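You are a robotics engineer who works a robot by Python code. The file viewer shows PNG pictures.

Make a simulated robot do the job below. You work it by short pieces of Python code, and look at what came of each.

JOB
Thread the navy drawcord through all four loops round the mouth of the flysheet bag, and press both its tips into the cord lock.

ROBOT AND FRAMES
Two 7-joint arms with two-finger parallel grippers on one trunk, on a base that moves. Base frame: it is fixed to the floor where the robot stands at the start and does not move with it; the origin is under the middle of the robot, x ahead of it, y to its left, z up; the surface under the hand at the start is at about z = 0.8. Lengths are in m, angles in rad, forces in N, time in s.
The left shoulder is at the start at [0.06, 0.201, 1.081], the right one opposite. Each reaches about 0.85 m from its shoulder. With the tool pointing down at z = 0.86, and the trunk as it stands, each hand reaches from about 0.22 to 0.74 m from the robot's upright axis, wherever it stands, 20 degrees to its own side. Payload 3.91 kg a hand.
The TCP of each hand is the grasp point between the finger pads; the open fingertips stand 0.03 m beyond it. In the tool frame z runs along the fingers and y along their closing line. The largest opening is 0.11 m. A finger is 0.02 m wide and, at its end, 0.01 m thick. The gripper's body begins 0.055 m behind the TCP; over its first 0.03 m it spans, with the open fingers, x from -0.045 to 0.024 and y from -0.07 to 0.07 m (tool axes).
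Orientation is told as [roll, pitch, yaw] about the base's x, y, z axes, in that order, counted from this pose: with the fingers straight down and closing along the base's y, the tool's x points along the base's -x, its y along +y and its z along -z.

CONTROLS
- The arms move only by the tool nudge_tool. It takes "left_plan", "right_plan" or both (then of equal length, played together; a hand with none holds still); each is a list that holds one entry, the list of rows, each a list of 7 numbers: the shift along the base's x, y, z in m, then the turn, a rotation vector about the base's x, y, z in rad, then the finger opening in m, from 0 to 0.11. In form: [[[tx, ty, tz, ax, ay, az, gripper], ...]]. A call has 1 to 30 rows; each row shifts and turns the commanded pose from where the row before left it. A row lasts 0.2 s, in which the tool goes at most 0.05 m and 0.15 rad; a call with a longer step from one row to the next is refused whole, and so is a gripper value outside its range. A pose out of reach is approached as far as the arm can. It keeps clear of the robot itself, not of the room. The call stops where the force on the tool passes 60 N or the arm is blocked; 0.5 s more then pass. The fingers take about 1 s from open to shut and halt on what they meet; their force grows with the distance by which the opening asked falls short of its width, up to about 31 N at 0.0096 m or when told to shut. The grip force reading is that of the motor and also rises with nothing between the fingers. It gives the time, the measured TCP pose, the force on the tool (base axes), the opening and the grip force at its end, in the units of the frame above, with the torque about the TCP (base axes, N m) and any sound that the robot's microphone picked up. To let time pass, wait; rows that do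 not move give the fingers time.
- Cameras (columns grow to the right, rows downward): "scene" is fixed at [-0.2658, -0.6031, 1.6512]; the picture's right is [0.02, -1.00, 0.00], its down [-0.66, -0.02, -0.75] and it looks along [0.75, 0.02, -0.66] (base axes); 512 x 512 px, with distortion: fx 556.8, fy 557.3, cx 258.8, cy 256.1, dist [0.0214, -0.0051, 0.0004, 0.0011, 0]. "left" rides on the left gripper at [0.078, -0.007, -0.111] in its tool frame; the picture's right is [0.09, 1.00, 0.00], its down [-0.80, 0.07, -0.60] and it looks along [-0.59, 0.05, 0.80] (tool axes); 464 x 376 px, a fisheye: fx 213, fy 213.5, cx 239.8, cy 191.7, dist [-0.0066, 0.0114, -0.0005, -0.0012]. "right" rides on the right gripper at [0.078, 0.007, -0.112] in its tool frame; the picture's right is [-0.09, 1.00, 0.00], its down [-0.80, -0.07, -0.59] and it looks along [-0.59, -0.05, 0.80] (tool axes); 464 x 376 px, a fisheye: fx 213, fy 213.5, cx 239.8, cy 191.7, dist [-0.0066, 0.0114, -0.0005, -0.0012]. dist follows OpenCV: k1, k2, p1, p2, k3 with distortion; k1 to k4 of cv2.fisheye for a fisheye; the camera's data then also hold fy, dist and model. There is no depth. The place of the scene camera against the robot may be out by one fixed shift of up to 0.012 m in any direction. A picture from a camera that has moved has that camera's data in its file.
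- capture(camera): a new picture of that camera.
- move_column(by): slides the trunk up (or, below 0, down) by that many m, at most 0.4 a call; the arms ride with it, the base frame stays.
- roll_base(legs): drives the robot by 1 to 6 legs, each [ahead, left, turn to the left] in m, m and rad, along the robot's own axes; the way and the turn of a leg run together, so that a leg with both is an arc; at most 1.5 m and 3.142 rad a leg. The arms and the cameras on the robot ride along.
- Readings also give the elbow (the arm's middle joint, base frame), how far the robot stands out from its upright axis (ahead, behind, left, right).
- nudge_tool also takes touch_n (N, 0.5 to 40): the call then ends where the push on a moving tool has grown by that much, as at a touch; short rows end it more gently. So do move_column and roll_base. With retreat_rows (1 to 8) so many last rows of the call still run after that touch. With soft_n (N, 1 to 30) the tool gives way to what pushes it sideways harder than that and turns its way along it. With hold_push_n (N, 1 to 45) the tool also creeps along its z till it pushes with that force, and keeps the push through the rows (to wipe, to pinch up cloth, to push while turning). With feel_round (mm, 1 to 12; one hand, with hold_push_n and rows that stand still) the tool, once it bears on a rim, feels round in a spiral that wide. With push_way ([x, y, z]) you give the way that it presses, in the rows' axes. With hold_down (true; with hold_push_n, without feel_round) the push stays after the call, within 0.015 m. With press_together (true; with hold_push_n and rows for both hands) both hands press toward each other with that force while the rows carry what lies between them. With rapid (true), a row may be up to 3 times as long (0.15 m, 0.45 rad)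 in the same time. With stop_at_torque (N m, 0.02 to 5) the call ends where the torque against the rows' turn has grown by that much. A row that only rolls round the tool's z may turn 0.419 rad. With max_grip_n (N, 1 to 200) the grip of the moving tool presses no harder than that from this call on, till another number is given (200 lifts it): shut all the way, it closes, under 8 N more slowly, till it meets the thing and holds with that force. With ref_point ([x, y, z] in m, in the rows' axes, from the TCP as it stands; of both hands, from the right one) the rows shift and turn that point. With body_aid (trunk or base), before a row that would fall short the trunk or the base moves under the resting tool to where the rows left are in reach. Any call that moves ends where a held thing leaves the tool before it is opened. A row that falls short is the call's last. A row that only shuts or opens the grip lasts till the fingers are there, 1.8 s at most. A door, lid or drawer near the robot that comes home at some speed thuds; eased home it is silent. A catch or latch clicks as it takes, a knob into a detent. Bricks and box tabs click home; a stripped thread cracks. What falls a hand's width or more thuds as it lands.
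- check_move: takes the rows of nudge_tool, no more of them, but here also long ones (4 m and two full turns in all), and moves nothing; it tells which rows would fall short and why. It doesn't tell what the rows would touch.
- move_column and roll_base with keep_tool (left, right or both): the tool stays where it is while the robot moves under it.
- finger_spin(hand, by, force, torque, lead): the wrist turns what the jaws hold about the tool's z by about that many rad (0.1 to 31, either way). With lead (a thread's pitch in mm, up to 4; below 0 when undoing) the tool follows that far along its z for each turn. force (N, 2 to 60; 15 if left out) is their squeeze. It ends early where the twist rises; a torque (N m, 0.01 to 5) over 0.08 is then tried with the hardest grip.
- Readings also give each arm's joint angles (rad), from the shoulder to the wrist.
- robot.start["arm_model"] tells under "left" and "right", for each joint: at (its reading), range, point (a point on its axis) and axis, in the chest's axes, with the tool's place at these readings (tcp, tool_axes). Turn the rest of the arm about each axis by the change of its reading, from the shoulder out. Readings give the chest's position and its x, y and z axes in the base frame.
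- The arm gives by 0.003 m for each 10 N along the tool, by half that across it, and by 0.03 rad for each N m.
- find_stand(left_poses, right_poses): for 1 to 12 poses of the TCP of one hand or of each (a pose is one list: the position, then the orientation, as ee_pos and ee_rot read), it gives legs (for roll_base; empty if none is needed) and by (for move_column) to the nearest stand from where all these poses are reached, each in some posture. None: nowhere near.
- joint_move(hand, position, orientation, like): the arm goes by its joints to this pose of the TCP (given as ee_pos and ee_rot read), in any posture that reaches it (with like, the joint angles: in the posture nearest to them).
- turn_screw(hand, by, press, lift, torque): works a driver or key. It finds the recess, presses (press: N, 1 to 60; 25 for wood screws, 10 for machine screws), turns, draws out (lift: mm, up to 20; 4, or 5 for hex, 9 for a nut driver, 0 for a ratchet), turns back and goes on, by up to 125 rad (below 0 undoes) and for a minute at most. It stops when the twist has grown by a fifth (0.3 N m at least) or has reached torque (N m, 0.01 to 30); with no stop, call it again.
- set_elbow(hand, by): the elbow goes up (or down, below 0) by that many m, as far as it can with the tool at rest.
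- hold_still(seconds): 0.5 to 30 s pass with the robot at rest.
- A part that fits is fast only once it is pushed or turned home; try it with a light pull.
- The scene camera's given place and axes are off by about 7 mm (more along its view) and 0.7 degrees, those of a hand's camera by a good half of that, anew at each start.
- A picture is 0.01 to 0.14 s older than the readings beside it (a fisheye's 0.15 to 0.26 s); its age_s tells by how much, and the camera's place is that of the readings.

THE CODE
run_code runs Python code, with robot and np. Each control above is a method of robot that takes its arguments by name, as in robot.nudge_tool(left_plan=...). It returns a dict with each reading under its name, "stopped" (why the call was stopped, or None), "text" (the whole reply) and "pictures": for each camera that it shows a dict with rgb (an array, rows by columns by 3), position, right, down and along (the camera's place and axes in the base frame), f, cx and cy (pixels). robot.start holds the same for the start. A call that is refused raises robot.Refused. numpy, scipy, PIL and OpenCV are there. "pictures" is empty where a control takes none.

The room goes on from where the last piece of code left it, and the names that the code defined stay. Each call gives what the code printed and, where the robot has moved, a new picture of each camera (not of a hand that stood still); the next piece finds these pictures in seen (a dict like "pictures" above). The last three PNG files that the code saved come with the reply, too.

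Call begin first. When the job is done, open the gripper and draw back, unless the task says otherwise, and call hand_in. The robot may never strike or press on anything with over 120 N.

Request:
begin()

```text
The code runs in /workdir/runs/start0.
time_s: 0.0
left_ee_pos: [0.443, -0.0595, 1.1366]
left_ee_rot: [0.002, 0.002, 0.002]
left_wrist_force: [0.4, -0.2, 0.8]
left_moment: [-0.02, 0.01, -0.01]
left_finger_gap: 0.1099
left_grasp_force: 0.1
left_joint angles: [-0.77, 0.681, -0.087, 1.239, -0.213, 1.454, 0.745]
left_elbow: [0.2138, 0.1538, 1.3795]
right_ee_pos: [0.3428, -0.3943, 1.1384]
right_ee_rot: [0.0, -0.001, 0.0]
right_wrist_force: [0.3, -1.2, 0.2]
right_moment: [0.05, 0.02, 0.02]
right_finger_gap: 0.1103
right_grasp_force: 0.0
right_joint angles: [0.457, -0.047, 0.14, 1.698, -0.33, 1.388, -0.272]
right_elbow: [0.0485, -0.31, 1.3986]
trunk travel left (down, up): [-0.525, 0.065]
robot x, y, heading: [0.0008, -0.002, 0.001]
stands out: [0.495, 0.287, 0.298, 0.464]
chest position: [0.0012, -0.0008, 1.0811]
chest axes: [[1.0, 0.0, -0.0014], [0.0, 1.0, 0.001], [0.0014, -0.001, 1.0]]
at 0 s; pictures: scene, right, left
```

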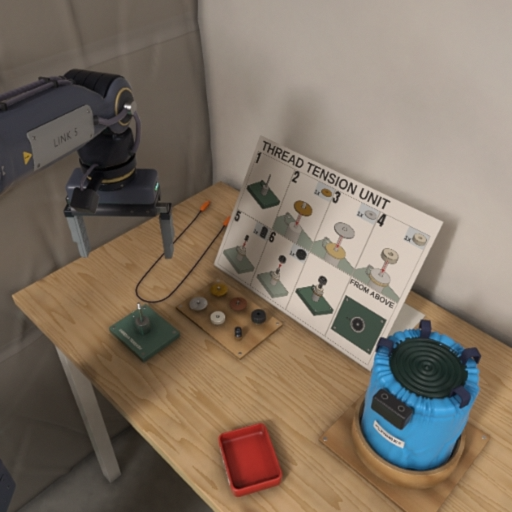

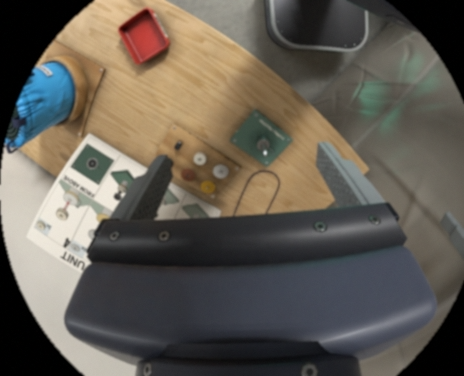

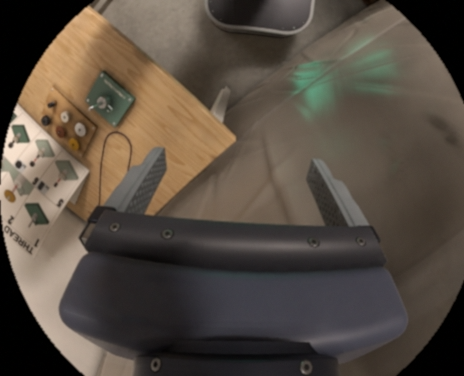

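```python
from PIL import Image
import cv2, os, json
print(os.getcwd())
print(robot.start.keys())
for k,v in robot.start.items():
    if k not in ('pictures','text'): print(k,v)
for c,p in robot.start['pictures'].items():
    print(c,{k:v for k,v in p.items() if k!='rgb'})
def save(p,name,box=None,s=2):
    im=Image.fromarray(np.asarray(p['rgb'] if isinstance(p,dict) else p).astype(np.uint8))
    if box: im=im.crop(box)
    im=im.resize((int(im.width*s),int(im.height*s)),Image.BICUBIC)
    im.save(name)
P0=robot.start['pictures']
save(P0['scene'],'a.png',(330,300,512,512),5)
save(P0['scene'],'b.png',(100,180,300,380),5)
save(P0['right'],'c.png',(0,0,300,260),4)
```

```text
/workdir/runs/start0
dict_keys(['stopped', 'text', 'time_s', 'left_ee_pos', 'left_ee_rot', 'left_wrist_force', 'left_moment', 'left_finger_gap', 'left_grasp_force', 'left_joint angles', 'left_elbow', 'right_ee_pos', 'right_ee_rot', 'right_wrist_force', 'right_moment', 'right_finger_gap', 'right_grasp_force', 'right_joint angles', 'right_elbow', 'trunk travel left (down, up)', 'robot x, y, heading', 'stands out', 'chest position', 'chest axes', 'pictures', 'arm_model'])
stopped None
time_s 0.0
left_ee_pos [0.443, -0.0595, 1.1366]
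left_ee_rot [0.002, 0.002, 0.002]
left_wrist_force [0.4, -0.2, 0.8]
left_moment [-0.02, 0.01, -0.01]
left_finger_gap 0.1099
left_grasp_force 0.1
left_joint angles [-0.77, 0.681, -0.087, 1.239, -0.213, 1.454, 0.745]
left_elbow [0.2138, 0.1538, 1.3795]
right_ee_pos [0.3428, -0.3943, 1.1384]
right_ee_rot [0.0, -0.001, 0.0]
right_wrist_force [0.3, -1.2, 0.2]
right_moment [0.05, 0.02, 0.02]
right_finger_gap 0.1103
right_grasp_force 0.0
right_joint angles [0.457, -0.047, 0.14, 1.698, -0.33, 1.388, -0.272]
right_elbow [0.0485, -0.31, 1.3986]
trunk travel left (down, up) [-0.525, 0.065]
robot x, y, heading [0.0008, -0.002, 0.001]
stands out [0.495, 0.287, 0.298, 0.464]
chest position [0.0012, -0.0008, 1.0811]
chest axes [[1.0, 0.0, -0.0014], [0.0, 1.0, 0.001], [0.0014, -0.001, 1.0]]
arm_model {'left': {'at': [-0.77021, 0.68033, -0.08692, 1.23953, -0.21328, 1.45456, 0.74578], 'range': [[-2.25147, 2.25147], [-1.46608, 2.05949], [-2.56563, 2.56563], [0.03491, 2.6529], [-2.86234, 2.86234], [-2.00713, 2.00713], [-3.00197, 3.00197]], 'point': [[0.0587, 0.1472, -0.151], [0.0585, 0.2025, 0.0001], [0.1041, 0.1879, 0.0895], [0.2107, 0.1539, 0.298], [0.2835, 0.0866, 0.2866], [0.4384, -0.0564, 0.2624], [0.4385, -0.0565, 0.1924]], 'axis': [[-0.0013, 0.3439, 0.939], [0.6966, 0.674, -0.2459], [-0.4503, 0.1439, -0.8812], [0.6455, 0.7344, -0.2099], [-0.7299, 0.674, 0.1139], [0.6785, 0.7346, 0.0005], [-0.0019, 0.0011, 1.0]], 'slides': [False, False, False, False, False, False, False], 'tcp': [0.4388, -0.0566, 0.0574], 'tool_axes': [[-1.0, 0.0, -0.0019], [0.0, 1.0, -0.0011], [0.0019, -0.0011, -1.0]]}, 'right': {'at': [0.45693, -0.04747, 0.1398, 1.69838, -0.33074, 1.38684, -0.27297], 'range': [[-2.25147, 2.25147], [-1.46608, 2.05949], [-2.56563, 2.56563], [0.03491, 2.6529], [-2.86234, 2.86234], [-2.00713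, 2.00713], [-3.00197, 3.00197]], 'point': [[0.0587, -0.1453, -0.1507], [0.0585, -0.2003, 0.0005], [0.054, -0.2329, 0.0964], [0.0436, -0.3091, 0.3202], [0.1382, -0.3355, 0.3021], [0.3391, -0.3918, 0.2638], [0.3393, -0.3919, 0.1938]], 'axis': [[0.0013, 0.3419, -0.9397], [0.4407, 0.8433, 0.3075], [-0.0439, -0.3219, 0.9458], [0.3115, 0.8951, 0.3191], [0.9471, -0.2651, -0.1809], [0.2695, 0.963, -0.0003], [0.002, -0.0008, -1.0]], 'slides': [False, False, False, False, False, False, False], 'tcp': [0.3395, -0.392, 0.0588], 'tool_axes': [[-1.0, 0.0, -0.002], [0.0, 1.0, -0.0009], [0.002, -0.0008, -1.0]]}}
scene {'position': array([-0.2658, -0.6031,  1.6512]), 'right': array([ 0.0248, -0.9997,  0.    ]), 'down': array([-0.6621, -0.0164, -0.7492]), 'along': array([ 0.749 ,  0.0186, -0.6623]), 'f': 556.8, 'cx': 258.8, 'cy': 256.1, 'fy': 557.3, 'dist': array([ 0.0214, -0.0051,  0.0004,  0.0011,  0.    ]), 'model': 'radial', 'age_s': 0.05}
right {'position': array([ 0.2659, -0.3886,  1.2478]), 'right': array([0.088 , 0.9961, 0.0014]), 'down': array([ 0.8011, -0.0716,  0.5942]), 'along': array([ 0.5921, -0.0512, -0.8043]), 'f': 213.0, 'cx': 239.8, 'cy': 191.7, 'fy': 213.5, 'dist': array([-0.0066,  0.0114, -0.0005, -0.0012]), 'model': 'fisheye', 'age_s': 0.196}
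left {'position': array([ 0.364 , -0.0649,  1.2484]), 'right': array([-0.0896,  0.996 ,  0.002 ]), 'down': array([0.8024, 0.071 , 0.5925]), 'along': array([ 0.59  ,  0.0547, -0.8055]), 'f': 213.0, 'cx': 239.8, 'cy': 191.7, 'fy': 213.5, 'dist': array([-0.0066,  0.0114, -0.0005, -0.0012]), 'model': 'fisheye', 'age_s': 0.19}
at 0 s; pictures: a.png, b.png, c.png
```

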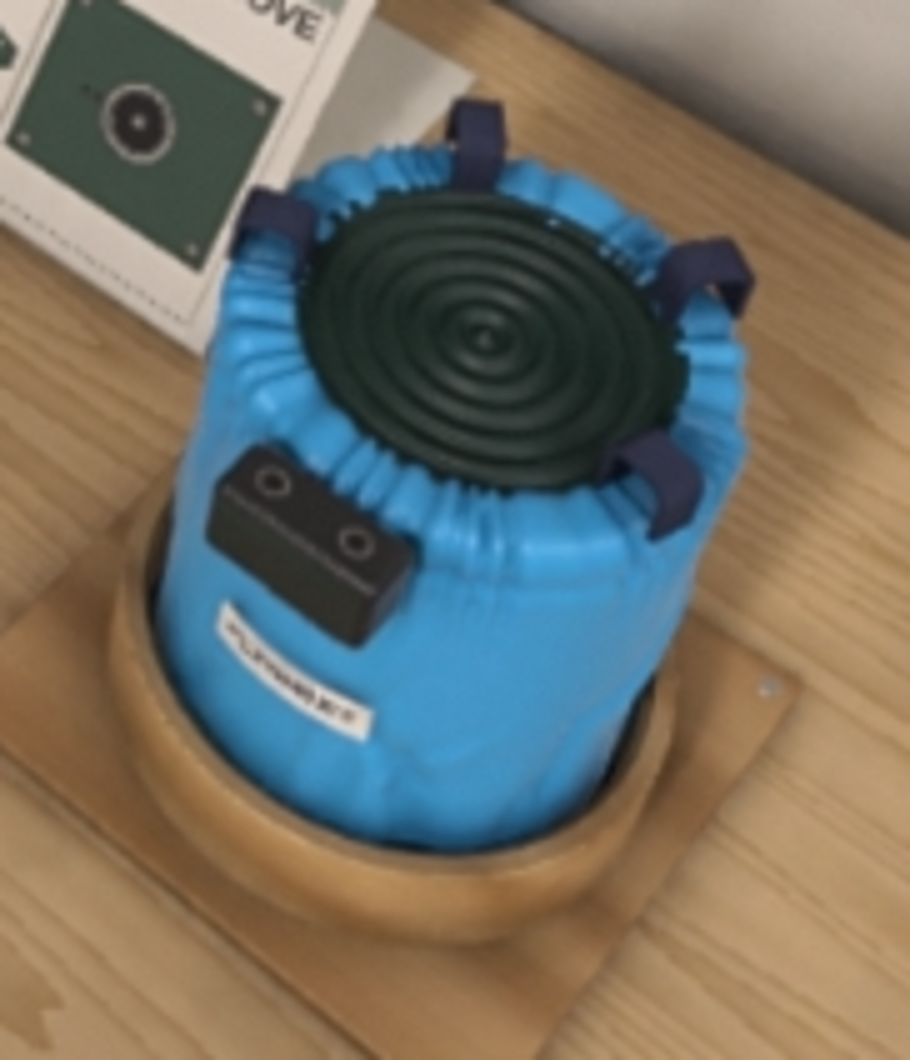

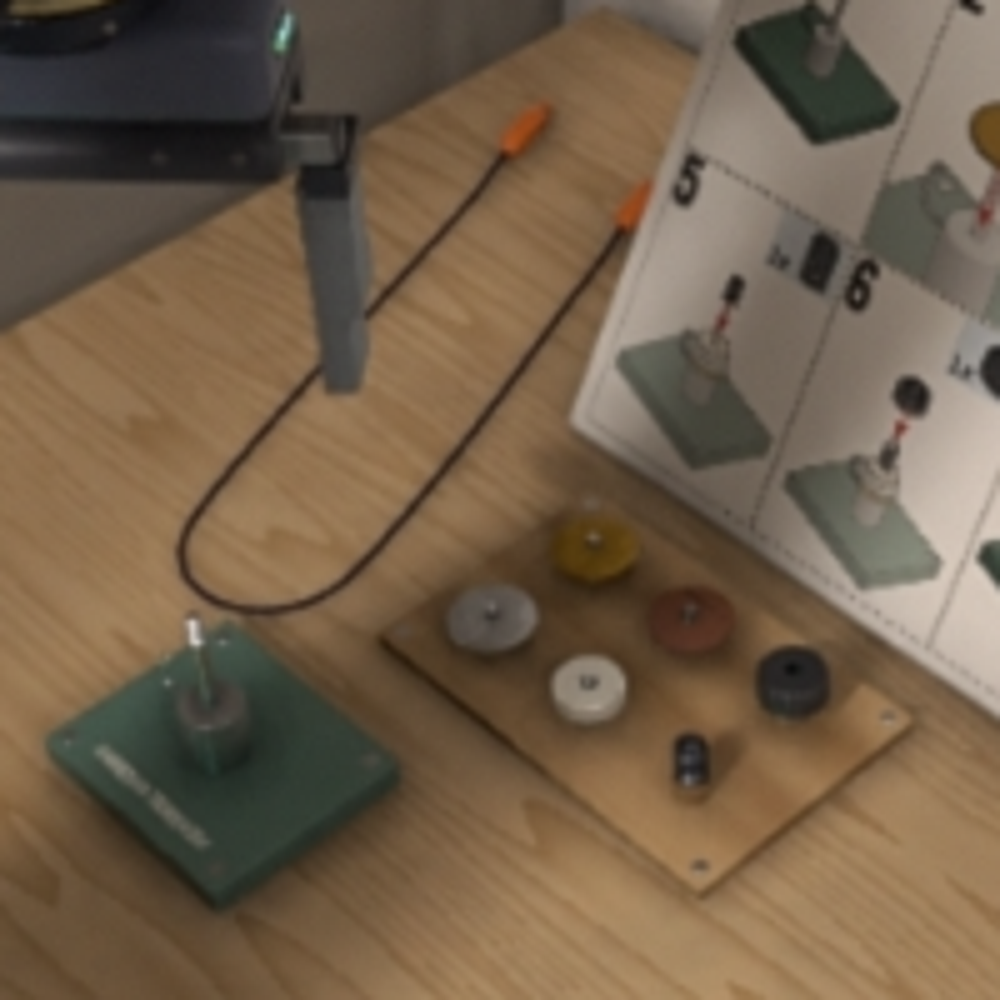

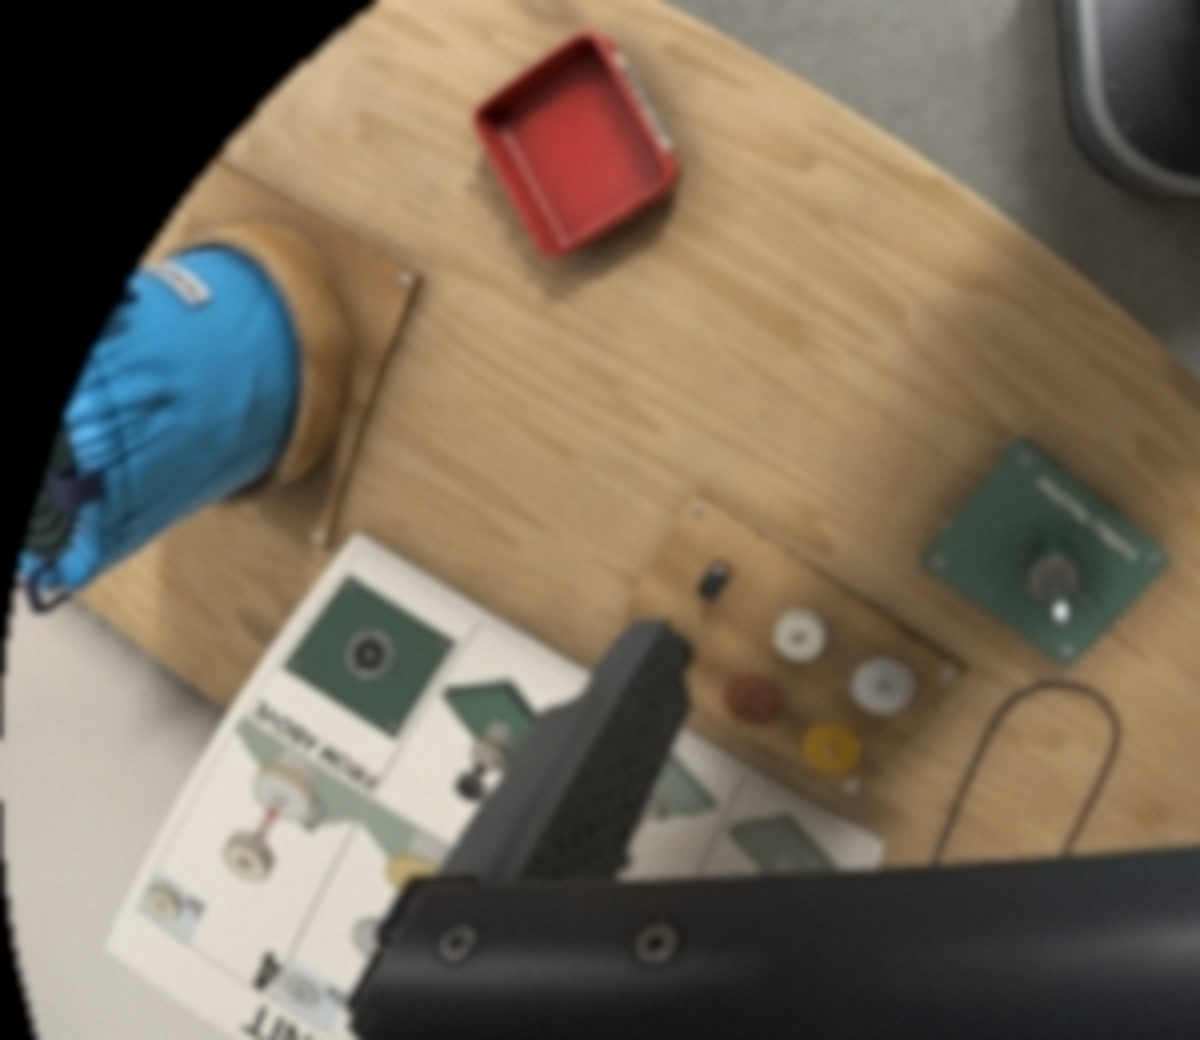

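```python
from scipy.spatial.transform import Rotation as Rot
from scipy.optimize import least_squares
np.set_printoptions(precision=4,suppress=True)
def camR(p): return np.array([p['right'],p['down'],p['along']],float).T
def Kof(p): return np.array([[p['f'],0,p['cx']],[0,p['fy'],p['cy']],[0,0,1.]])
def ray(p,uv):
    uv=np.array(uv,float).reshape(-1,1,2)
    if p['model']=='fisheye':
        x=(uv[:,0,0]-p['cx'])/p['f']; y=(uv[:,0,1]-p['cy'])/p['fy']
        td=np.hypot(x,y); th=td.copy(); k=p['dist']
        for _ in range(20):
            th=td/(1+k[0]*th**2+k[1]*th**4+k[2]*th**6+k[3]*th**8)
        s=np.sin(th)/np.maximum(td,1e-12)
        d=np.stack([x*s,y*s,np.cos(th)],1)
    else:
        n=cv2.undistortPoints(uv,Kof(p),np.array(p['dist'],float))[:,0]
        d=np.c_[n,np.ones(len(n))]; d/=np.linalg.norm(d,axis=1)[:,None]
    d=d@camR(p).T
    return d[0] if len(d)==1 else d
def proj(p,X):
    X=np.array(X,float).reshape(-1,3)
    c=(X-np.array(p['position']))@camR(p)
    if p['model']=='fisheye':
        r=np.hypot(c[:,0],c[:,1]); th=np.arctan2(r,c[:,2]); k=p['dist']
        td=th*(1+k[0]*th**2+k[1]*th**4+k[2]*th**6+k[3]*th**8)
        uv=np.stack([p['cx']+p['f']*td*c[:,0]/np.maximum(r,1e-12),p['cy']+p['fy']*td*c[:,1]/np.maximum(r,1e-12)],1)
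    else:
        uv=cv2.projectPoints(c,np.zeros(3),np.zeros(3),Kof(p),np.array(p['dist'],float))[0][:,0]
    return uv[0] if len(uv)==1 else uv
def onz(p,uv,z):
    d=ray(p,uv); o=np.array(p['position'])
    if d.ndim==1: return o+d*(z-o[2])/d[2]
    return o+d*((z-o[2])/d[:,2])[:,None]
def tri(obs):
    A=np.zeros((3,3));b=np.zeros(3)
    for p,uv in obs:
        d=ray(p,uv);M=np.eye(3)-np.outer(d,d);A+=M;b+=M@np.array(p['position'])
    X=np.linalg.solve(A,b)
    return X,[np.round(proj(p,X)-np.array(uv),1) for p,uv in obs]
S=P0['scene'];Rr=P0['right'];L=P0['left']
print('yellow',tri([(S,(218.5,289)),(Rr,(208,187)),(L,(74,144))]))
print('white',tri([(S,(217.5,317)),(Rr,(199.5,158.5)),(L,(64.5,118))]))
print('table corner',tri([(S,(12.5,296)),(L,(236,139))]))
print('board corner',tri([(S,(176,307.5)),(Rr,(241,166))]))
for n,uv in dict(tipA=(205,206),tipB=(227,221),bend=(145,301),tcorner=(12.5,296),tback=(221,182),tfront=(213,511),wall=(511,350),tray=(250,460),bagb1=(320,440),bagb2=(490,437),posterL=(214,264),posterR=(370,370)).items():
    print(n,onz(S,uv,0.8))
```

```text
yellow (array([ 0.5639, -0.4952,  0.817 ]), [array([-1. ,  2.1]), array([-0.4,  0.9]), array([-0.4,  0.9])])
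white (array([ 0.4827, -0.5006,  0.8219]), [array([-0.7,  1.3]), array([-0.5,  1.9]), array([-0. , -0.6])])
table corner (array([ 0.5482, -0.0587,  0.8041]), [array([-1.5,  1.2]), array([-1.2,  1.2])])
board corner (array([ 0.5157, -0.4101,  0.8119]), [array([-1.6,  1.3]), array([-1.2,  1.3])])
tipA [ 0.8875 -0.4362  0.8   ]
tipB [ 0.8264 -0.4969  0.8   ]
bend [ 0.5477 -0.3422  0.8   ]
tcorner [ 0.5558 -0.0578  0.8   ]
tback [ 0.9978 -0.469   0.8   ]
tfront [ 0.1122 -0.524   0.8   ]
wall [ 0.4358 -1.0722  0.8   ]
tray [ 0.1956 -0.5772  0.8   ]
bagb1 [ 0.2343 -0.6932  0.8   ]
bagb2 [ 0.2482 -0.9786  0.8   ]
posterL [ 0.6672 -0.4781  0.8   ]
posterR [ 0.3806 -0.7951  0.8   ]
at 0 s; pictures: none, as the robot has not moved
```

```python
R0=np.array([[-1,0,0],[0,1,0],[0,0,-1.]])
ST=dict(robot.start)
GR={'left':0.11,'right':0.11}
def upd(r):
    global ST
    for k,v in r.items():
        if k!='pictures': ST[k]=v
    return r
def Rof(rpy): return Rot.from_euler('xyz',rpy).as_matrix()@R0
def rpyof(R): return Rot.from_matrix(R@R0.T).as_euler('xyz')
def pose(h): return np.array(ST[h+'_ee_pos'],float),Rof(ST[h+'_ee_rot'])
def show(r=None):
    r=r or ST
    print('t',r['time_s'],'stopped',r.get('stopped'),'base',r.get('robot x, y, heading'))
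    for h in('left','right'):
        print(' ',h,r[h+'_ee_pos'],r[h+'_ee_rot'],'F',r[h+'_wrist_force'],'gap',r[h+'_finger_gap'],r[h+'_grasp_force'],'q',r[h+'_joint angles'])
r=upd(robot.roll_base(legs=[[0,0,-0.76]]))
print(r['text'])
```

```text
time_s: 2.3
left_ee_pos: [0.2773, -0.3503, 1.1363]
left_ee_rot: [0.005, 0.002, -0.768]
left_wrist_force: [-0.2, 0.2, -0.4]
left_moment: [0.01, -0.04, -0.01]
left_finger_gap: 0.1099
left_grasp_force: 0.0
left_joint angles: [-0.77, 0.682, -0.087, 1.236, -0.213, 1.457, 0.745]
left_elbow: [0.2584, -0.0366, 1.379]
right_ee_pos: [-0.0264, -0.5222, 1.1374]
right_ee_rot: [0.005, 0.002, -0.769]
right_wrist_force: [-0.4, 0.6, -0.2]
right_moment: [0.0, 0.0, -0.02]
right_finger_gap: 0.1103
right_grasp_force: 0.0
right_joint angles: [0.457, -0.047, 0.14, 1.696, -0.33, 1.388, -0.274]
right_elbow: [-0.1821, -0.2579, 1.4013]
trunk travel left (down, up): [-0.525, 0.065]
robot x, y, heading: [0.0021, 0.0002, -0.771]
stands out: [0.495, 0.287, 0.298, 0.465]
chest position: [0.0003, -0.0025, 1.0808]
chest axes: [[0.72, -0.694, -0.0013], [0.694, 0.72, 0.0013], [0.0, -0.0018, 1.0]]
at 2 s; pictures: scene, right, left
```

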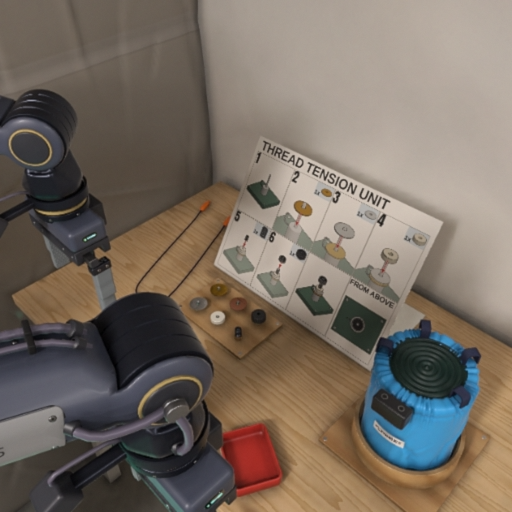

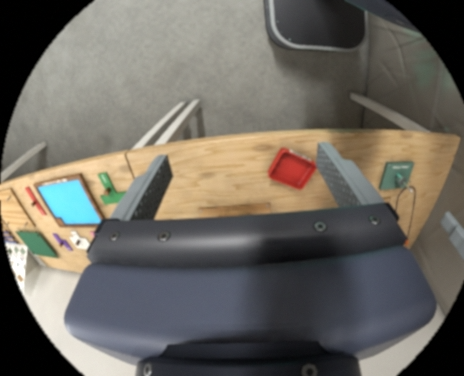

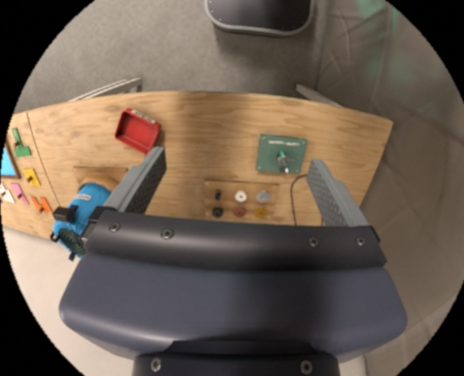

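```python
Rr=seen['right'];L=seen['left']
for n,p,uv,z in [('edgeL',L,(392,121),.8),('edgeL2',L,(240,92),.8),('edgeL3',L,(100,96),.8),('seam',L,(27,111),.8),('edgeR',Rr,(459,137),.8),('edgeR2',Rr,(240,134),.8),('seamR',Rr,(126,151),.8),('leg1',Rr,(197,100),0),('leg2',Rr,(183,103),0),('legL',Rr,(351,96),0),('legL',L,(297,86),0),('basefront',L,(260,35),0.25),('basefront',Rr,(310,52),0.25)]:
    print(n,onz(p,uv,z))
print(tri([(L,(260,35)),(Rr,(325,52))]))
save(L,'a.png',None,2);save(Rr,'b.png',None,2)
```

```text
edgeL [ 0.5437 -0.0646  0.8   ]
edgeL2 [ 0.2752 -0.3465  0.8   ]
edgeL3 [ 0.0491 -0.5873  0.8   ]
seam [-0.1598 -0.8135  0.8   ]
edgeR [ 0.546 -0.062  0.8  ]
edgeR2 [ 0.0362 -0.5913  0.8   ]
seamR [-0.1622 -0.8045  0.8   ]
leg1 [-0.0989 -0.816   0.    ]
leg2 [-0.1559 -0.8826  0.    ]
legL [ 0.5689 -0.1401  0.    ]
legL [ 0.5507 -0.1401  0.    ]
basefront [ 0.1926 -0.1666  0.25  ]
basefront [ 0.1356 -0.2218  0.25  ]
(array([ 0.1902, -0.1622,  0.2319]), [array([ 0.1, -0.6]), array([-0.1,  0.6])])
at 2 s; pictures: a.png, b.png
```

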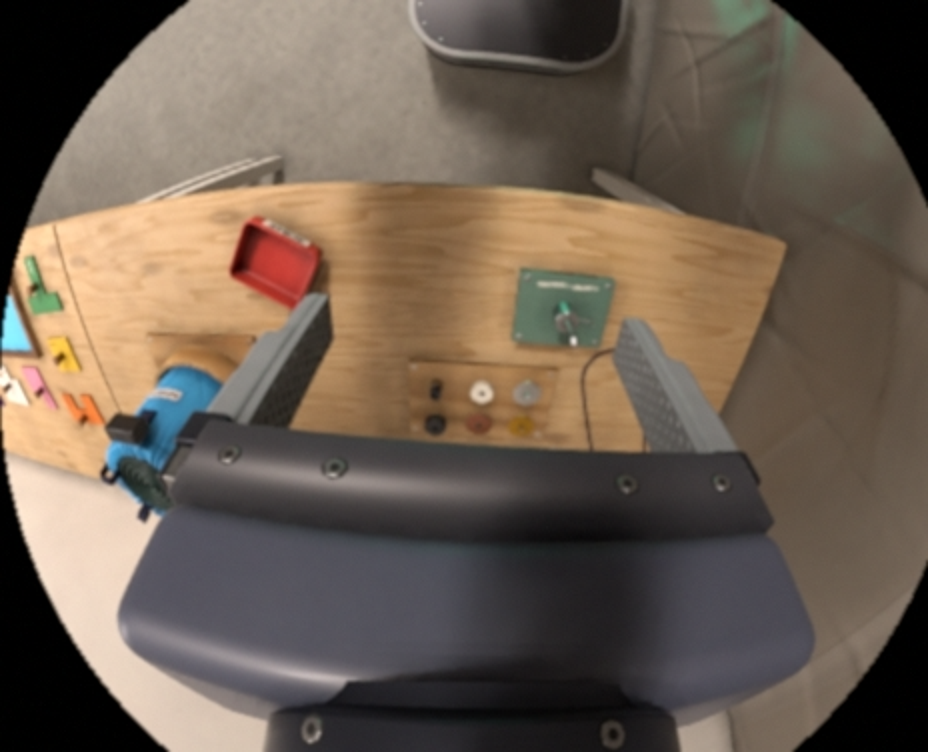

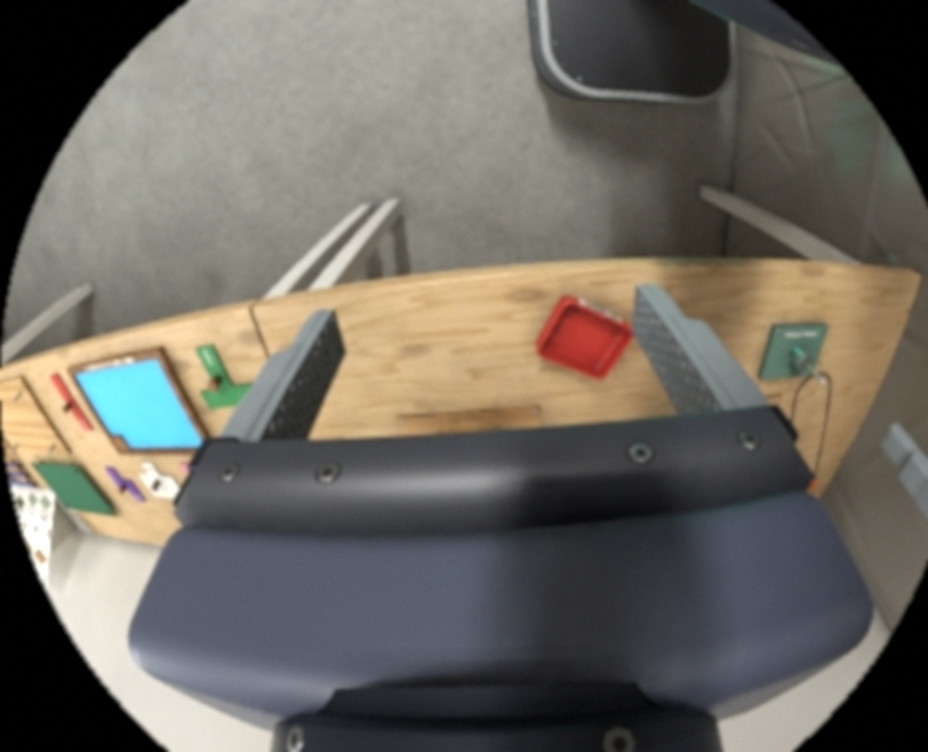

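```python
HD=-0.758; TO=np.array([0.545,-0.063,0.])
RT=Rot.from_euler('z',HD).as_matrix()
def T2B(p): return np.array(p,float)@RT.T+TO
def B2T(p): return (np.array(p,float)-TO)@RT
def tpose(h):
    p,R=pose(h); return B2T(p),RT.T@R
def baseT():
    x,y,a=ST['robot x, y, heading']; p=B2T([x,y,0]); return np.array([p[0],p[1],a-HD])
def drive_to(X,Y,a=0.,**kw):
    b=baseT(); d=np.array([X-b[0],Y-b[1]]); c,s=np.cos(b[2]),np.sin(b[2])
    legs=[]
    if np.hypot(*d)>0.003: legs.append([float(c*d[0]+s*d[1]),float(-s*d[0]+c*d[1]),0.])
    if abs(a-b[2])>0.01: legs.append([0.,0.,float(a-b[2])])
    r=upd(robot.roll_base(legs=legs,**kw)); print('base',baseT(),r['stopped']); return r
def rows_for(h,wps,n_list):
    # wps: list of (pT,RT_,grip)
    p,R=tpose(h); rows=[]
    for (p1,R1,g),n in zip(wps,n_list):
        dp=RT@(np.array(p1)-p)/n; dr=RT@Rot.from_matrix(R1@R.T).as_rotvec()/n
        rows+= [[*map(float,dp),*map(float,dr),float(g)] for _ in range(n)]
        p,R=np.array(p1,float),R1
    return rows
def nsteps(p,R,p1,R1,step,rstep):
    return max(1,int(np.ceil(np.linalg.norm(np.array(p1)-p)/step)),int(np.ceil(Rot.from_matrix(R1@R.T).magnitude()/rstep)))
def path(left=None,right=None,step=0.03,rstep=0.12,check=False,**kw):
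    # each: list of (p,R,g) in table frame; None keeps the former
    W={h:w for h,w in(('left',left),('right',right)) if w is not None}
    full={}
    for h,w in W.items():
        p,R=tpose(h); g=GR[h]; o=[(p,R,g)]
        for x in w:
            x=list(x)+[None]*(3-len(x))
            p=p if x[0] is None else np.array(x[0],float); R=R if x[1] is None else x[1]; g=g if x[2] is None else x[2]
            o.append((p,R,g))
        full[h]=o
    m=len(next(iter(full.values())))-1
    ns=[max(nsteps(o[i][0],o[i][1],o[i+1][0],o[i+1][1],step,rstep) for o in full.values()) for i in range(m)]
    rows={h:rows_for(h,o[1:],ns) for h,o in full.items()}
    if check:
        rows={h:rows_for(h,o[1:],[1]*m) for h,o in full.items()}
        r=robot.check_move(**{h+'_plan':[rw] for h,rw in rows.items()}); print(r['text']); return r
    N=sum(ns); k=int(np.ceil(N/30)); cuts=np.linspace(0,N,k+1).round().astype(int)
    for a,b in zip(cuts[:-1],cuts[1:]):
        r=upd(robot.nudge_tool(**{h+'_plan':[rw[a:b]] for h,rw in rows.items()},**kw))
        for h,rw in rows.items(): GR[h]=rw[b-1][6]
        if r['stopped']: print('STOPPED',r['stopped']); break
    for h,o in full.items():
        p,R=tpose(h); e=o[-1][0]-p; er=Rot.from_matrix(o[-1][1]@R.T).magnitude()
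        if np.linalg.norm(e)>0.003 or er>0.03: print('ERR',h,e,er)
    return r
def go(h,p=None,R=None,g=None,**kw): return path(**{h:[(p,R,g)]},**kw)
def ori(yaw=0,pitch=0,roll=0):
    # degrees, table frame; pitch>0 swings the fingertips toward the camera side
    return Rot.from_euler('xyz',[roll,pitch,yaw],degrees=True).as_matrix()@R0
def st():
    for h in('left','right'):
        p,R=tpose(h); print(h,p,np.degrees(rpyof(R)).round(1),'F',ST[h+'_wrist_force'],'gap',ST[h+'_finger_gap'],ST[h+'_grasp_force'],'q',ST[h+'_joint angles'])
    print('base',baseT(),'t',ST['time_s'],'trunk',ST['trunk travel left (down, up)'])
def toT(p):
    q=dict(p); q['position']=B2T(p['position'])
    for k in('right','down','along'): q[k]=np.array(p[k])@RT
    return q
def cap(c):
    r=robot.capture(camera=c); return toT(r['pictures'][c])
ST0=toT(S)
print(baseT())
drive_to(-0.28,-0.72,0)
st()
```

```text
[-0.4377 -0.3273 -0.013 ]
base [-0.2796 -0.7163  0.012 ] None
left [ 0.1651 -0.7705  1.1364] [0.1 0.1 0.6] F [-0.4, 0.5, 0.2] gap 0.1099 0.1 q [-0.77, 0.681, -0.087, 1.237, -0.213, 1.457, 0.745]
right [ 0.0704 -1.1078  1.1377] [0.1 0.2 0.6] F [0.4, 0.3, -0.1] gap 0.1103 0.1 q [0.457, -0.047, 0.14, 1.696, -0.33, 1.389, -0.274]
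base [-0.2796 -0.7163  0.012 ] t 5.4 trunk [-0.525, 0.065]
at 5 s; pictures: scene, right, left
```

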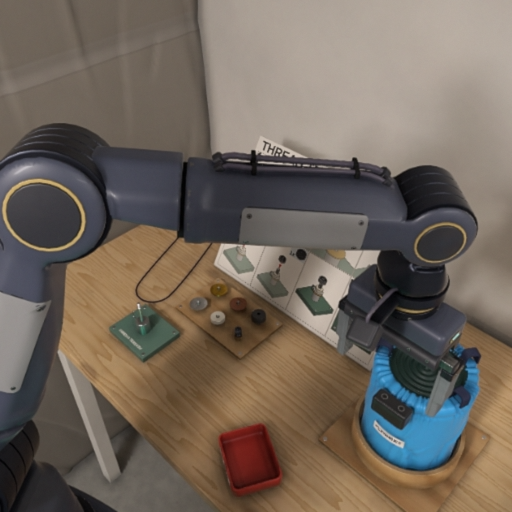

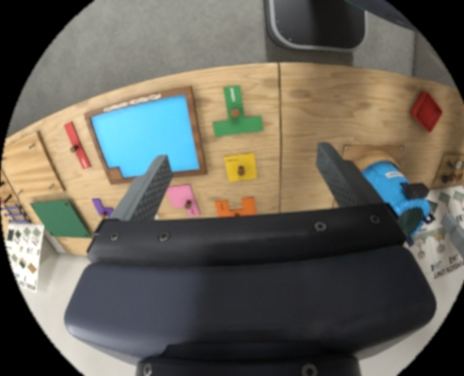

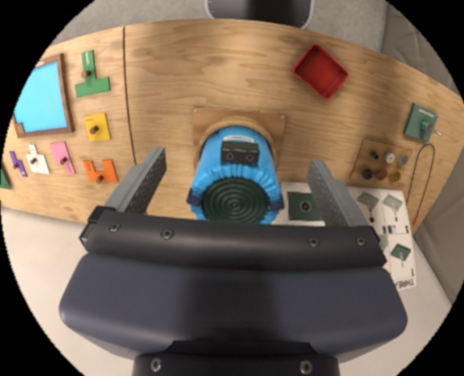

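```python
L1=toT(seen['left'])
print('center',tri([(ST0,(330+487/5-.4,300+340/5-.4)),(L1,(235,204.5))]))
print('holeL',tri([(ST0,(330+272/5-.4,300+481/5-.4)),(L1,(250,158))]))
print('holeR',tri([(ST0,(330+356/5-.4,300+542/5-.4)),(L1,(230,156))]))
save(L1,'a.png',(170,100,310,240),7)
for n,uv in dict(posterTL=(261,136),posterTR=(443,222)).items():
    for z in (1.0,1.05,1.1): print(n,onz(ST0,uv,z))
print(tri([(ST0,(261,136)),(L1,(415,286))]))
print(onz(ST0,(214,264),.8),onz(ST0,(370,370),.8))
```

```text
center (array([ 0.3297, -0.7623,  0.9626]), [array([-0.9,  1.9]), array([0.1, 1.8])])
holeL (array([ 0.2164, -0.7543,  1.0015]), [array([-2.7,  0.7]), array([-1.9,  2.1])])
holeR (array([ 0.2195, -0.7803,  0.9958]), [array([-2.8,  1.2]), array([-1.7,  2.5])])
posterTL [ 0.6079 -0.1356  1.    ]
posterTL [ 0.5446 -0.1981  1.05  ]
posterTL [ 0.4812 -0.2606  1.1   ]
posterTR [ 0.6193 -0.6083  1.    ]
posterTR [ 0.5551 -0.6345  1.05  ]
posterTR [ 0.4908 -0.6607  1.1   ]
(array([ 0.5205, -0.2166,  1.0649]), [array([-1.8,  0.8]), array([-0.8,  1.1])])
[ 0.3741 -0.2174  0.8   ] [ 0.3839 -0.6447  0.8   ]
at 5 s; pictures: a.png
```

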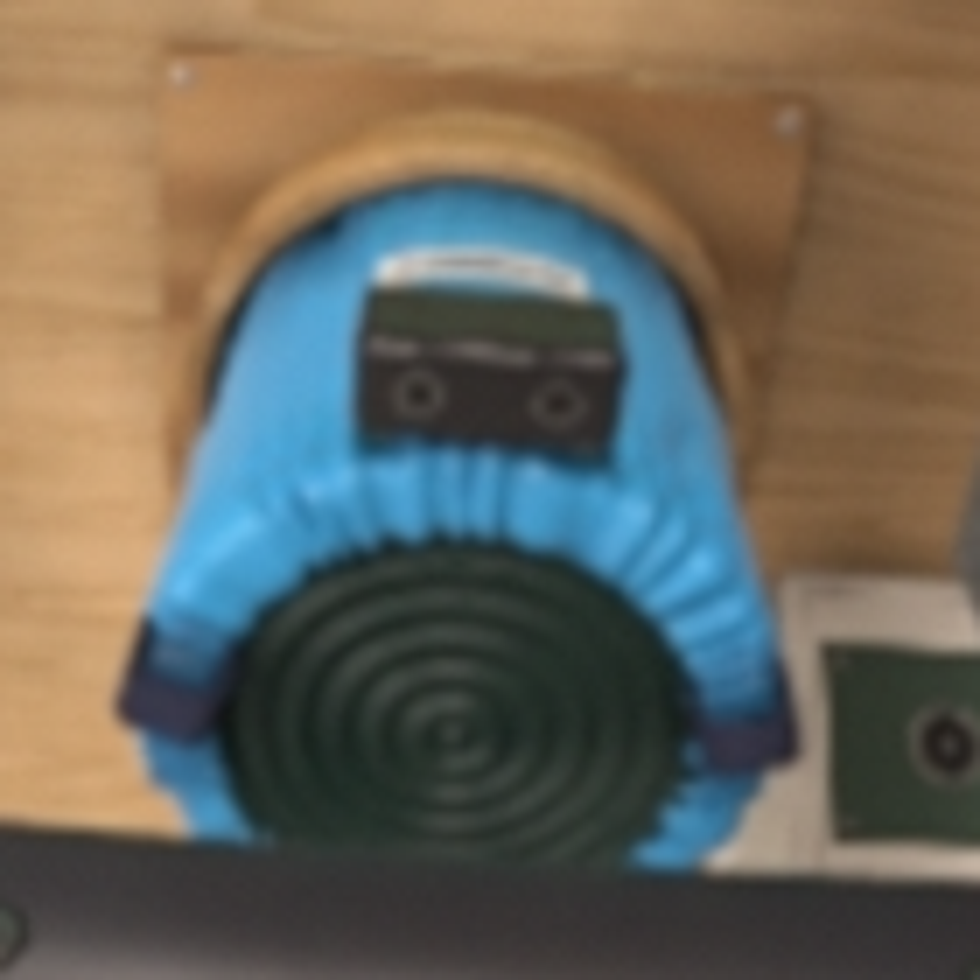

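```python
V={}
go('left',[0.28,-0.77,1.10],ori(0)); V['a']=cap('left')
go('left',[0.38,-0.78,1.10],ori(0)); V['b']=cap('left')
st()
save(V['a'],'a.png',(140,40,340,220),5);save(V['b'],'b.png',(140,0,340,180),5)
```

```text
ERR left [ 0.0445 -0.0046  0.0001] 0.0037408549713490334
left [ 0.3355 -0.7754  1.0999] [-0.1 -0.1  0.2] F [-0.6, -0.4, 0.3] gap 0.1099 0.1 q [-0.538, 1.361, -0.117, 0.042, -0.201, 1.902, 0.445]
right [ 0.0704 -1.1079  1.1377] [0.1 0.2 0.6] F [-1.0, 0.1, 0.2] gap 0.1103 0.1 q [0.457, -0.049, 0.14, 1.696, -0.33, 1.393, -0.274]
base [-0.2797 -0.7163  0.012 ] t 8.9 trunk [-0.525, 0.065]
at 9 s; pictures: scene, left, a.png, b.png
```

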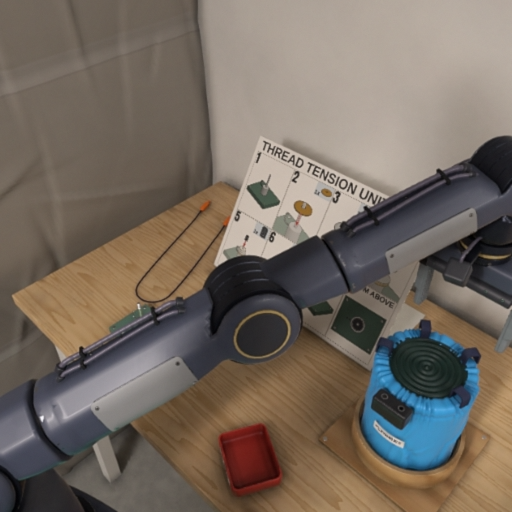

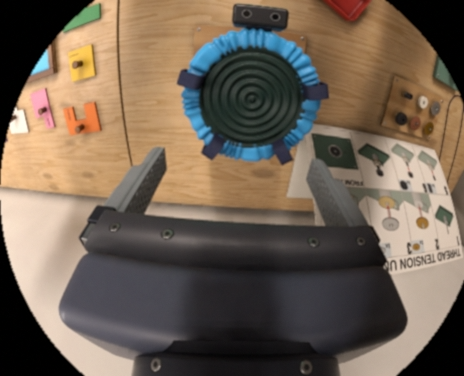

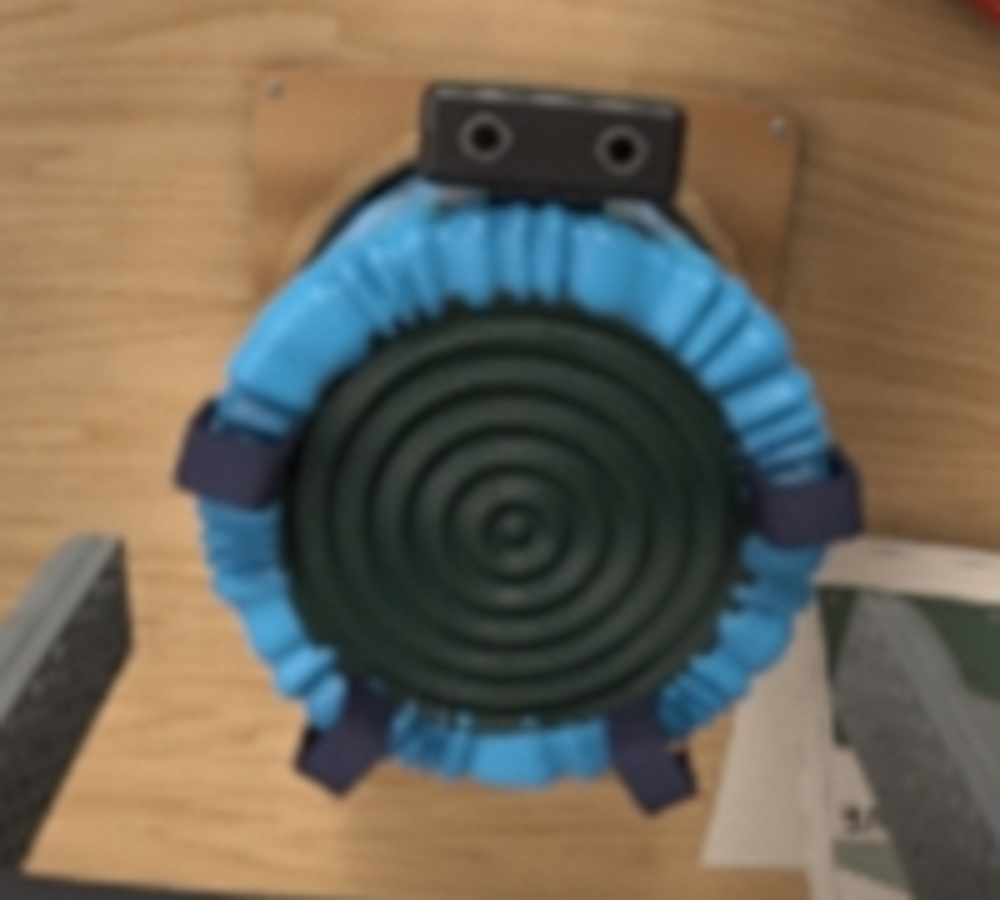

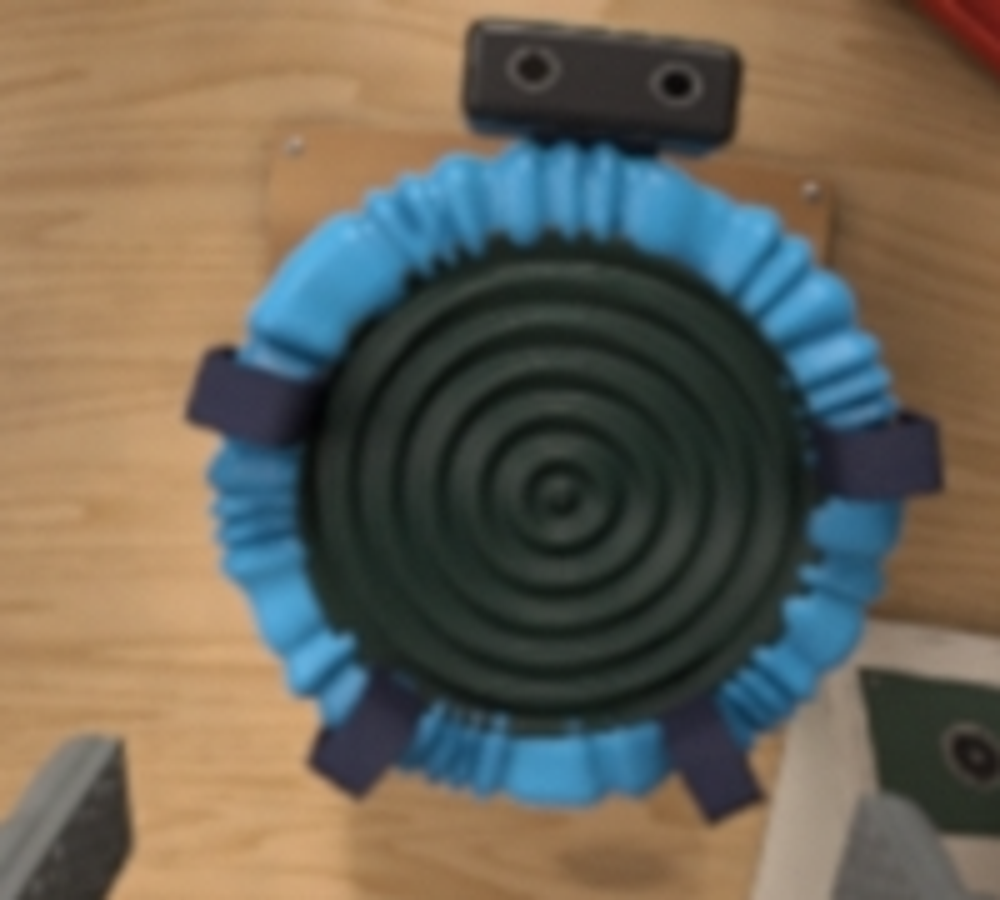

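```python
def px(box,s,u,v): return (box[0]+(u+.5)/s-.5,box[1]+(v+.5)/s-.5)
A=lambda u,v:(V['a'],px((140,40),5,u,v)); B=lambda u,v:(V['b'],px((140,0),5,u,v)); C=lambda u,v:(L1,px((170,100),7,u,v))
for n,o in dict(center=[A(514,526),B(559,494),C(453,735)],holeR=[A(485,137),B(534,68),C(420,395)],holeL=[A(622,149),B(677,84),C(558,403)],screwR=[A(274,88),B(294,146),C(179,74)],screwL=[A(780,126),B(810,189),C(787,123)],
   loop4=[A(225,470),B(240,408),C(170,715)],loop1=[A(815,521),B(890,470),C(750,748)],loop3=[A(340,755),B(355,755)],loop2=[A(655,775),B(720,780)]).items():
    print(n,tri(o))
AM=robot.start['arm_model']
def fk(h,q,allp=False):
    m=AM[h]; T=np.eye(4); pts=[];axs=[]
    for i in range(7):
        a=np.array(m['axis'][i]);a=a/np.linalg.norm(a);p=np.array(m['point'][i])
        pts.append(T[:3,:3]@p+T[:3,3]);axs.append(T[:3,:3]@a)
        th=q[i]-m['at'][i]; Kx=np.array([[0,-a[2],a[1]],[a[2],0,-a[0]],[-a[1],a[0],0]])
        R=np.eye(3)+np.sin(th)*Kx+(1-np.cos(th))*Kx@Kx
        M=np.eye(4);M[:3,:3]=R;M[:3,3]=p-R@p;T=T@M
    p=T[:3,:3]@np.array(m['tcp'])+T[:3,3];R=T[:3,:3]@np.array(m['tool_axes']).T
    return (p,R,np.array(pts),np.array(axs)) if allp else (p,R)
def chest():
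    return B2T(ST['chest position']),RT.T@np.array(ST['chest axes'])
print(chest())
for h in('left','right'):
    p,R=fk(h,ST[h+'_joint angles']);c,Rc=chest();print(c+Rc@p,tpose(h)[0])
p,R,pts,axs=fk('left',np.zeros(7),True);print(p,R,pts,axs,sep='\n')
```

```text
center (array([ 0.2995, -0.7668,  0.9934]), [array([0.2, 0.7]), array([ 0.9, -0.3]), array([-0.7, -0.4])])
holeR (array([ 0.2137, -0.7803,  0.999 ]), [array([0.4, 0.4]), array([ 1. , -0.1]), array([-1. , -0.2])])
holeL (array([ 0.2132, -0.7541,  0.9983]), [array([0.3, 0.3]), array([1., 0.]), array([-0.9, -0.3])])
screwR (array([ 0.2082, -0.8621,  0.802 ]), [array([0. , 0.1]), array([0.1, 0. ]), array([-0.2, -0.1])])
screwL (array([ 0.2046, -0.6766,  0.8072]), [array([-0.1,  0.2]), array([0.9, 0.1]), array([-0.7, -0.3])])
loop4 (array([ 0.2819, -0.8268,  1.0156]), [array([0.4, 1.2]), array([ 1.5, -0.8]), array([-1.2, -0.3])])
loop1 (array([ 0.282 , -0.7053,  1.0119]), [array([ 0.1, -0.1]), array([1.2, 0.5]), array([-0.8, -0.3])])
loop3 (array([ 0.3583, -0.8052,  1.0033]), [array([-0.6, -0. ]), array([0.6, 0. ])])
loop2 (array([ 0.3548, -0.727 ,  1.007 ]), [array([0.1, 0.1]), array([-0.2, -0.1])])
(array([-0.2744, -0.719 ,  1.0807]), array([[ 0.0657, -0.9979, -0.0022],
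       [ 0.9979,  0.0657, -0.0004],
       [ 0.0006, -0.0022,  1.    ]]))
[-0.1727 -0.1163  1.1042] [ 0.3355 -0.7754  1.0999]
[ 0.1389 -0.4068  1.1418] [ 0.0704 -1.1079  1.1377]
[0.0573 0.4966 0.803 ]
[[ 1.      0.0003 -0.0014]
 [ 0.0003  0.939   0.3439]
 [ 0.0014 -0.3439  0.939 ]]
[[ 0.0587  0.1472 -0.151 ]
 [ 0.0585  0.2025  0.0001]
 [ 0.0583  0.2373  0.0953]
 [ 0.058   0.3188  0.3175]
 [ 0.0579  0.3531  0.4112]
 [ 0.0577  0.4261  0.6105]
 [ 0.0576  0.4501  0.6762]]
[[-0.0013  0.3439  0.939 ]
 [ 0.0004  0.939  -0.3439]
 [ 0.0013 -0.3439 -0.939 ]
 [ 0.0004  0.939  -0.3439]
 [ 0.0014 -0.344  -0.939 ]
 [ 0.0003  0.939  -0.3439]
 [ 0.0014 -0.3439 -0.939 ]]
at 9 s; pictures: none, as the robot has not moved
```

```python
def chest():
    return B2T(ST['chest position']),RT.T@np.array(ST['chest axes']).T
for h in('left','right'):
    p,R=fk(h,ST[h+'_joint angles']);c,Rc=chest();print(c+Rc@p,tpose(h)[0])
print('tipA',onz(ST0,px((100,180),5,503,153),.803),onz(ST0,px((100,180),5,547,106),.803))
cord=[(503,153),(440,235),(370,315),(300,392),(225,475),(183,540),(190,585),(230,607),(280,608),(340,587),(420,497),(520,370),(620,230)]
cp=onz(ST0,[px((100,180),5,*c) for c in cord],.802);print(cp,np.linalg.norm(np.diff(cp,axis=0),axis=1).sum())
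print(onz(L1,(206,5),.25),onz(L1,(313,8),.25))
go('left',[0.25,-0.77,1.10],ori(0))
go('left',[0.22,-0.72,1.075],ori(0,-15)); V['c']=cap('left')
st()
save(V['c'],'a.png',(110,80,330,230),5)
```

```text
[ 0.3344 -0.7742  1.1025] [ 0.3355 -0.7754  1.0999]
[ 0.0687 -1.1073  1.1396] [ 0.0704 -1.1079  1.1377]
tipA [ 0.4824 -0.0436  0.803 ] [ 0.5249 -0.029   0.803 ]
[[ 0.4832 -0.0426  0.802 ]
 [ 0.4178 -0.0716  0.802 ]
 [ 0.3554 -0.0951  0.802 ]
 [ 0.2984 -0.1154  0.802 ]
 [ 0.2409 -0.1361  0.802 ]
 [ 0.2036 -0.1565  0.802 ]
 [ 0.1896 -0.1809  0.802 ]
 [ 0.1938 -0.2035  0.802 ]
 [ 0.2083 -0.2189  0.802 ]
 [ 0.2338 -0.2271  0.802 ]
 [ 0.2929 -0.2084  0.802 ]
 [ 0.3796 -0.1753  0.802 ]
 [ 0.4826 -0.1312  0.802 ]] 0.6683112654690918
[-0.1475 -0.944   0.25  ] [-0.2032 -0.4829  0.25  ]
left [ 0.2199 -0.72    1.0749] [ -0.1 -14.7   0.1] F [0.4, 0.0, -0.6] gap 0.1099 0.0 q [-0.735, 0.632, -0.201, 1.497, -0.365, 1.012, 0.71]
right [ 0.0703 -1.1079  1.1376] [0.1 0.2 0.6] F [0.9, 0.6, 0.2] gap 0.1103 0.1 q [0.457, -0.045, 0.14, 1.693, -0.33, 1.393, -0.274]
base [-0.2797 -0.7163  0.012 ] t 11.3 trunk [-0.525, 0.065]
at 11 s; pictures: scene, left, a.png
```

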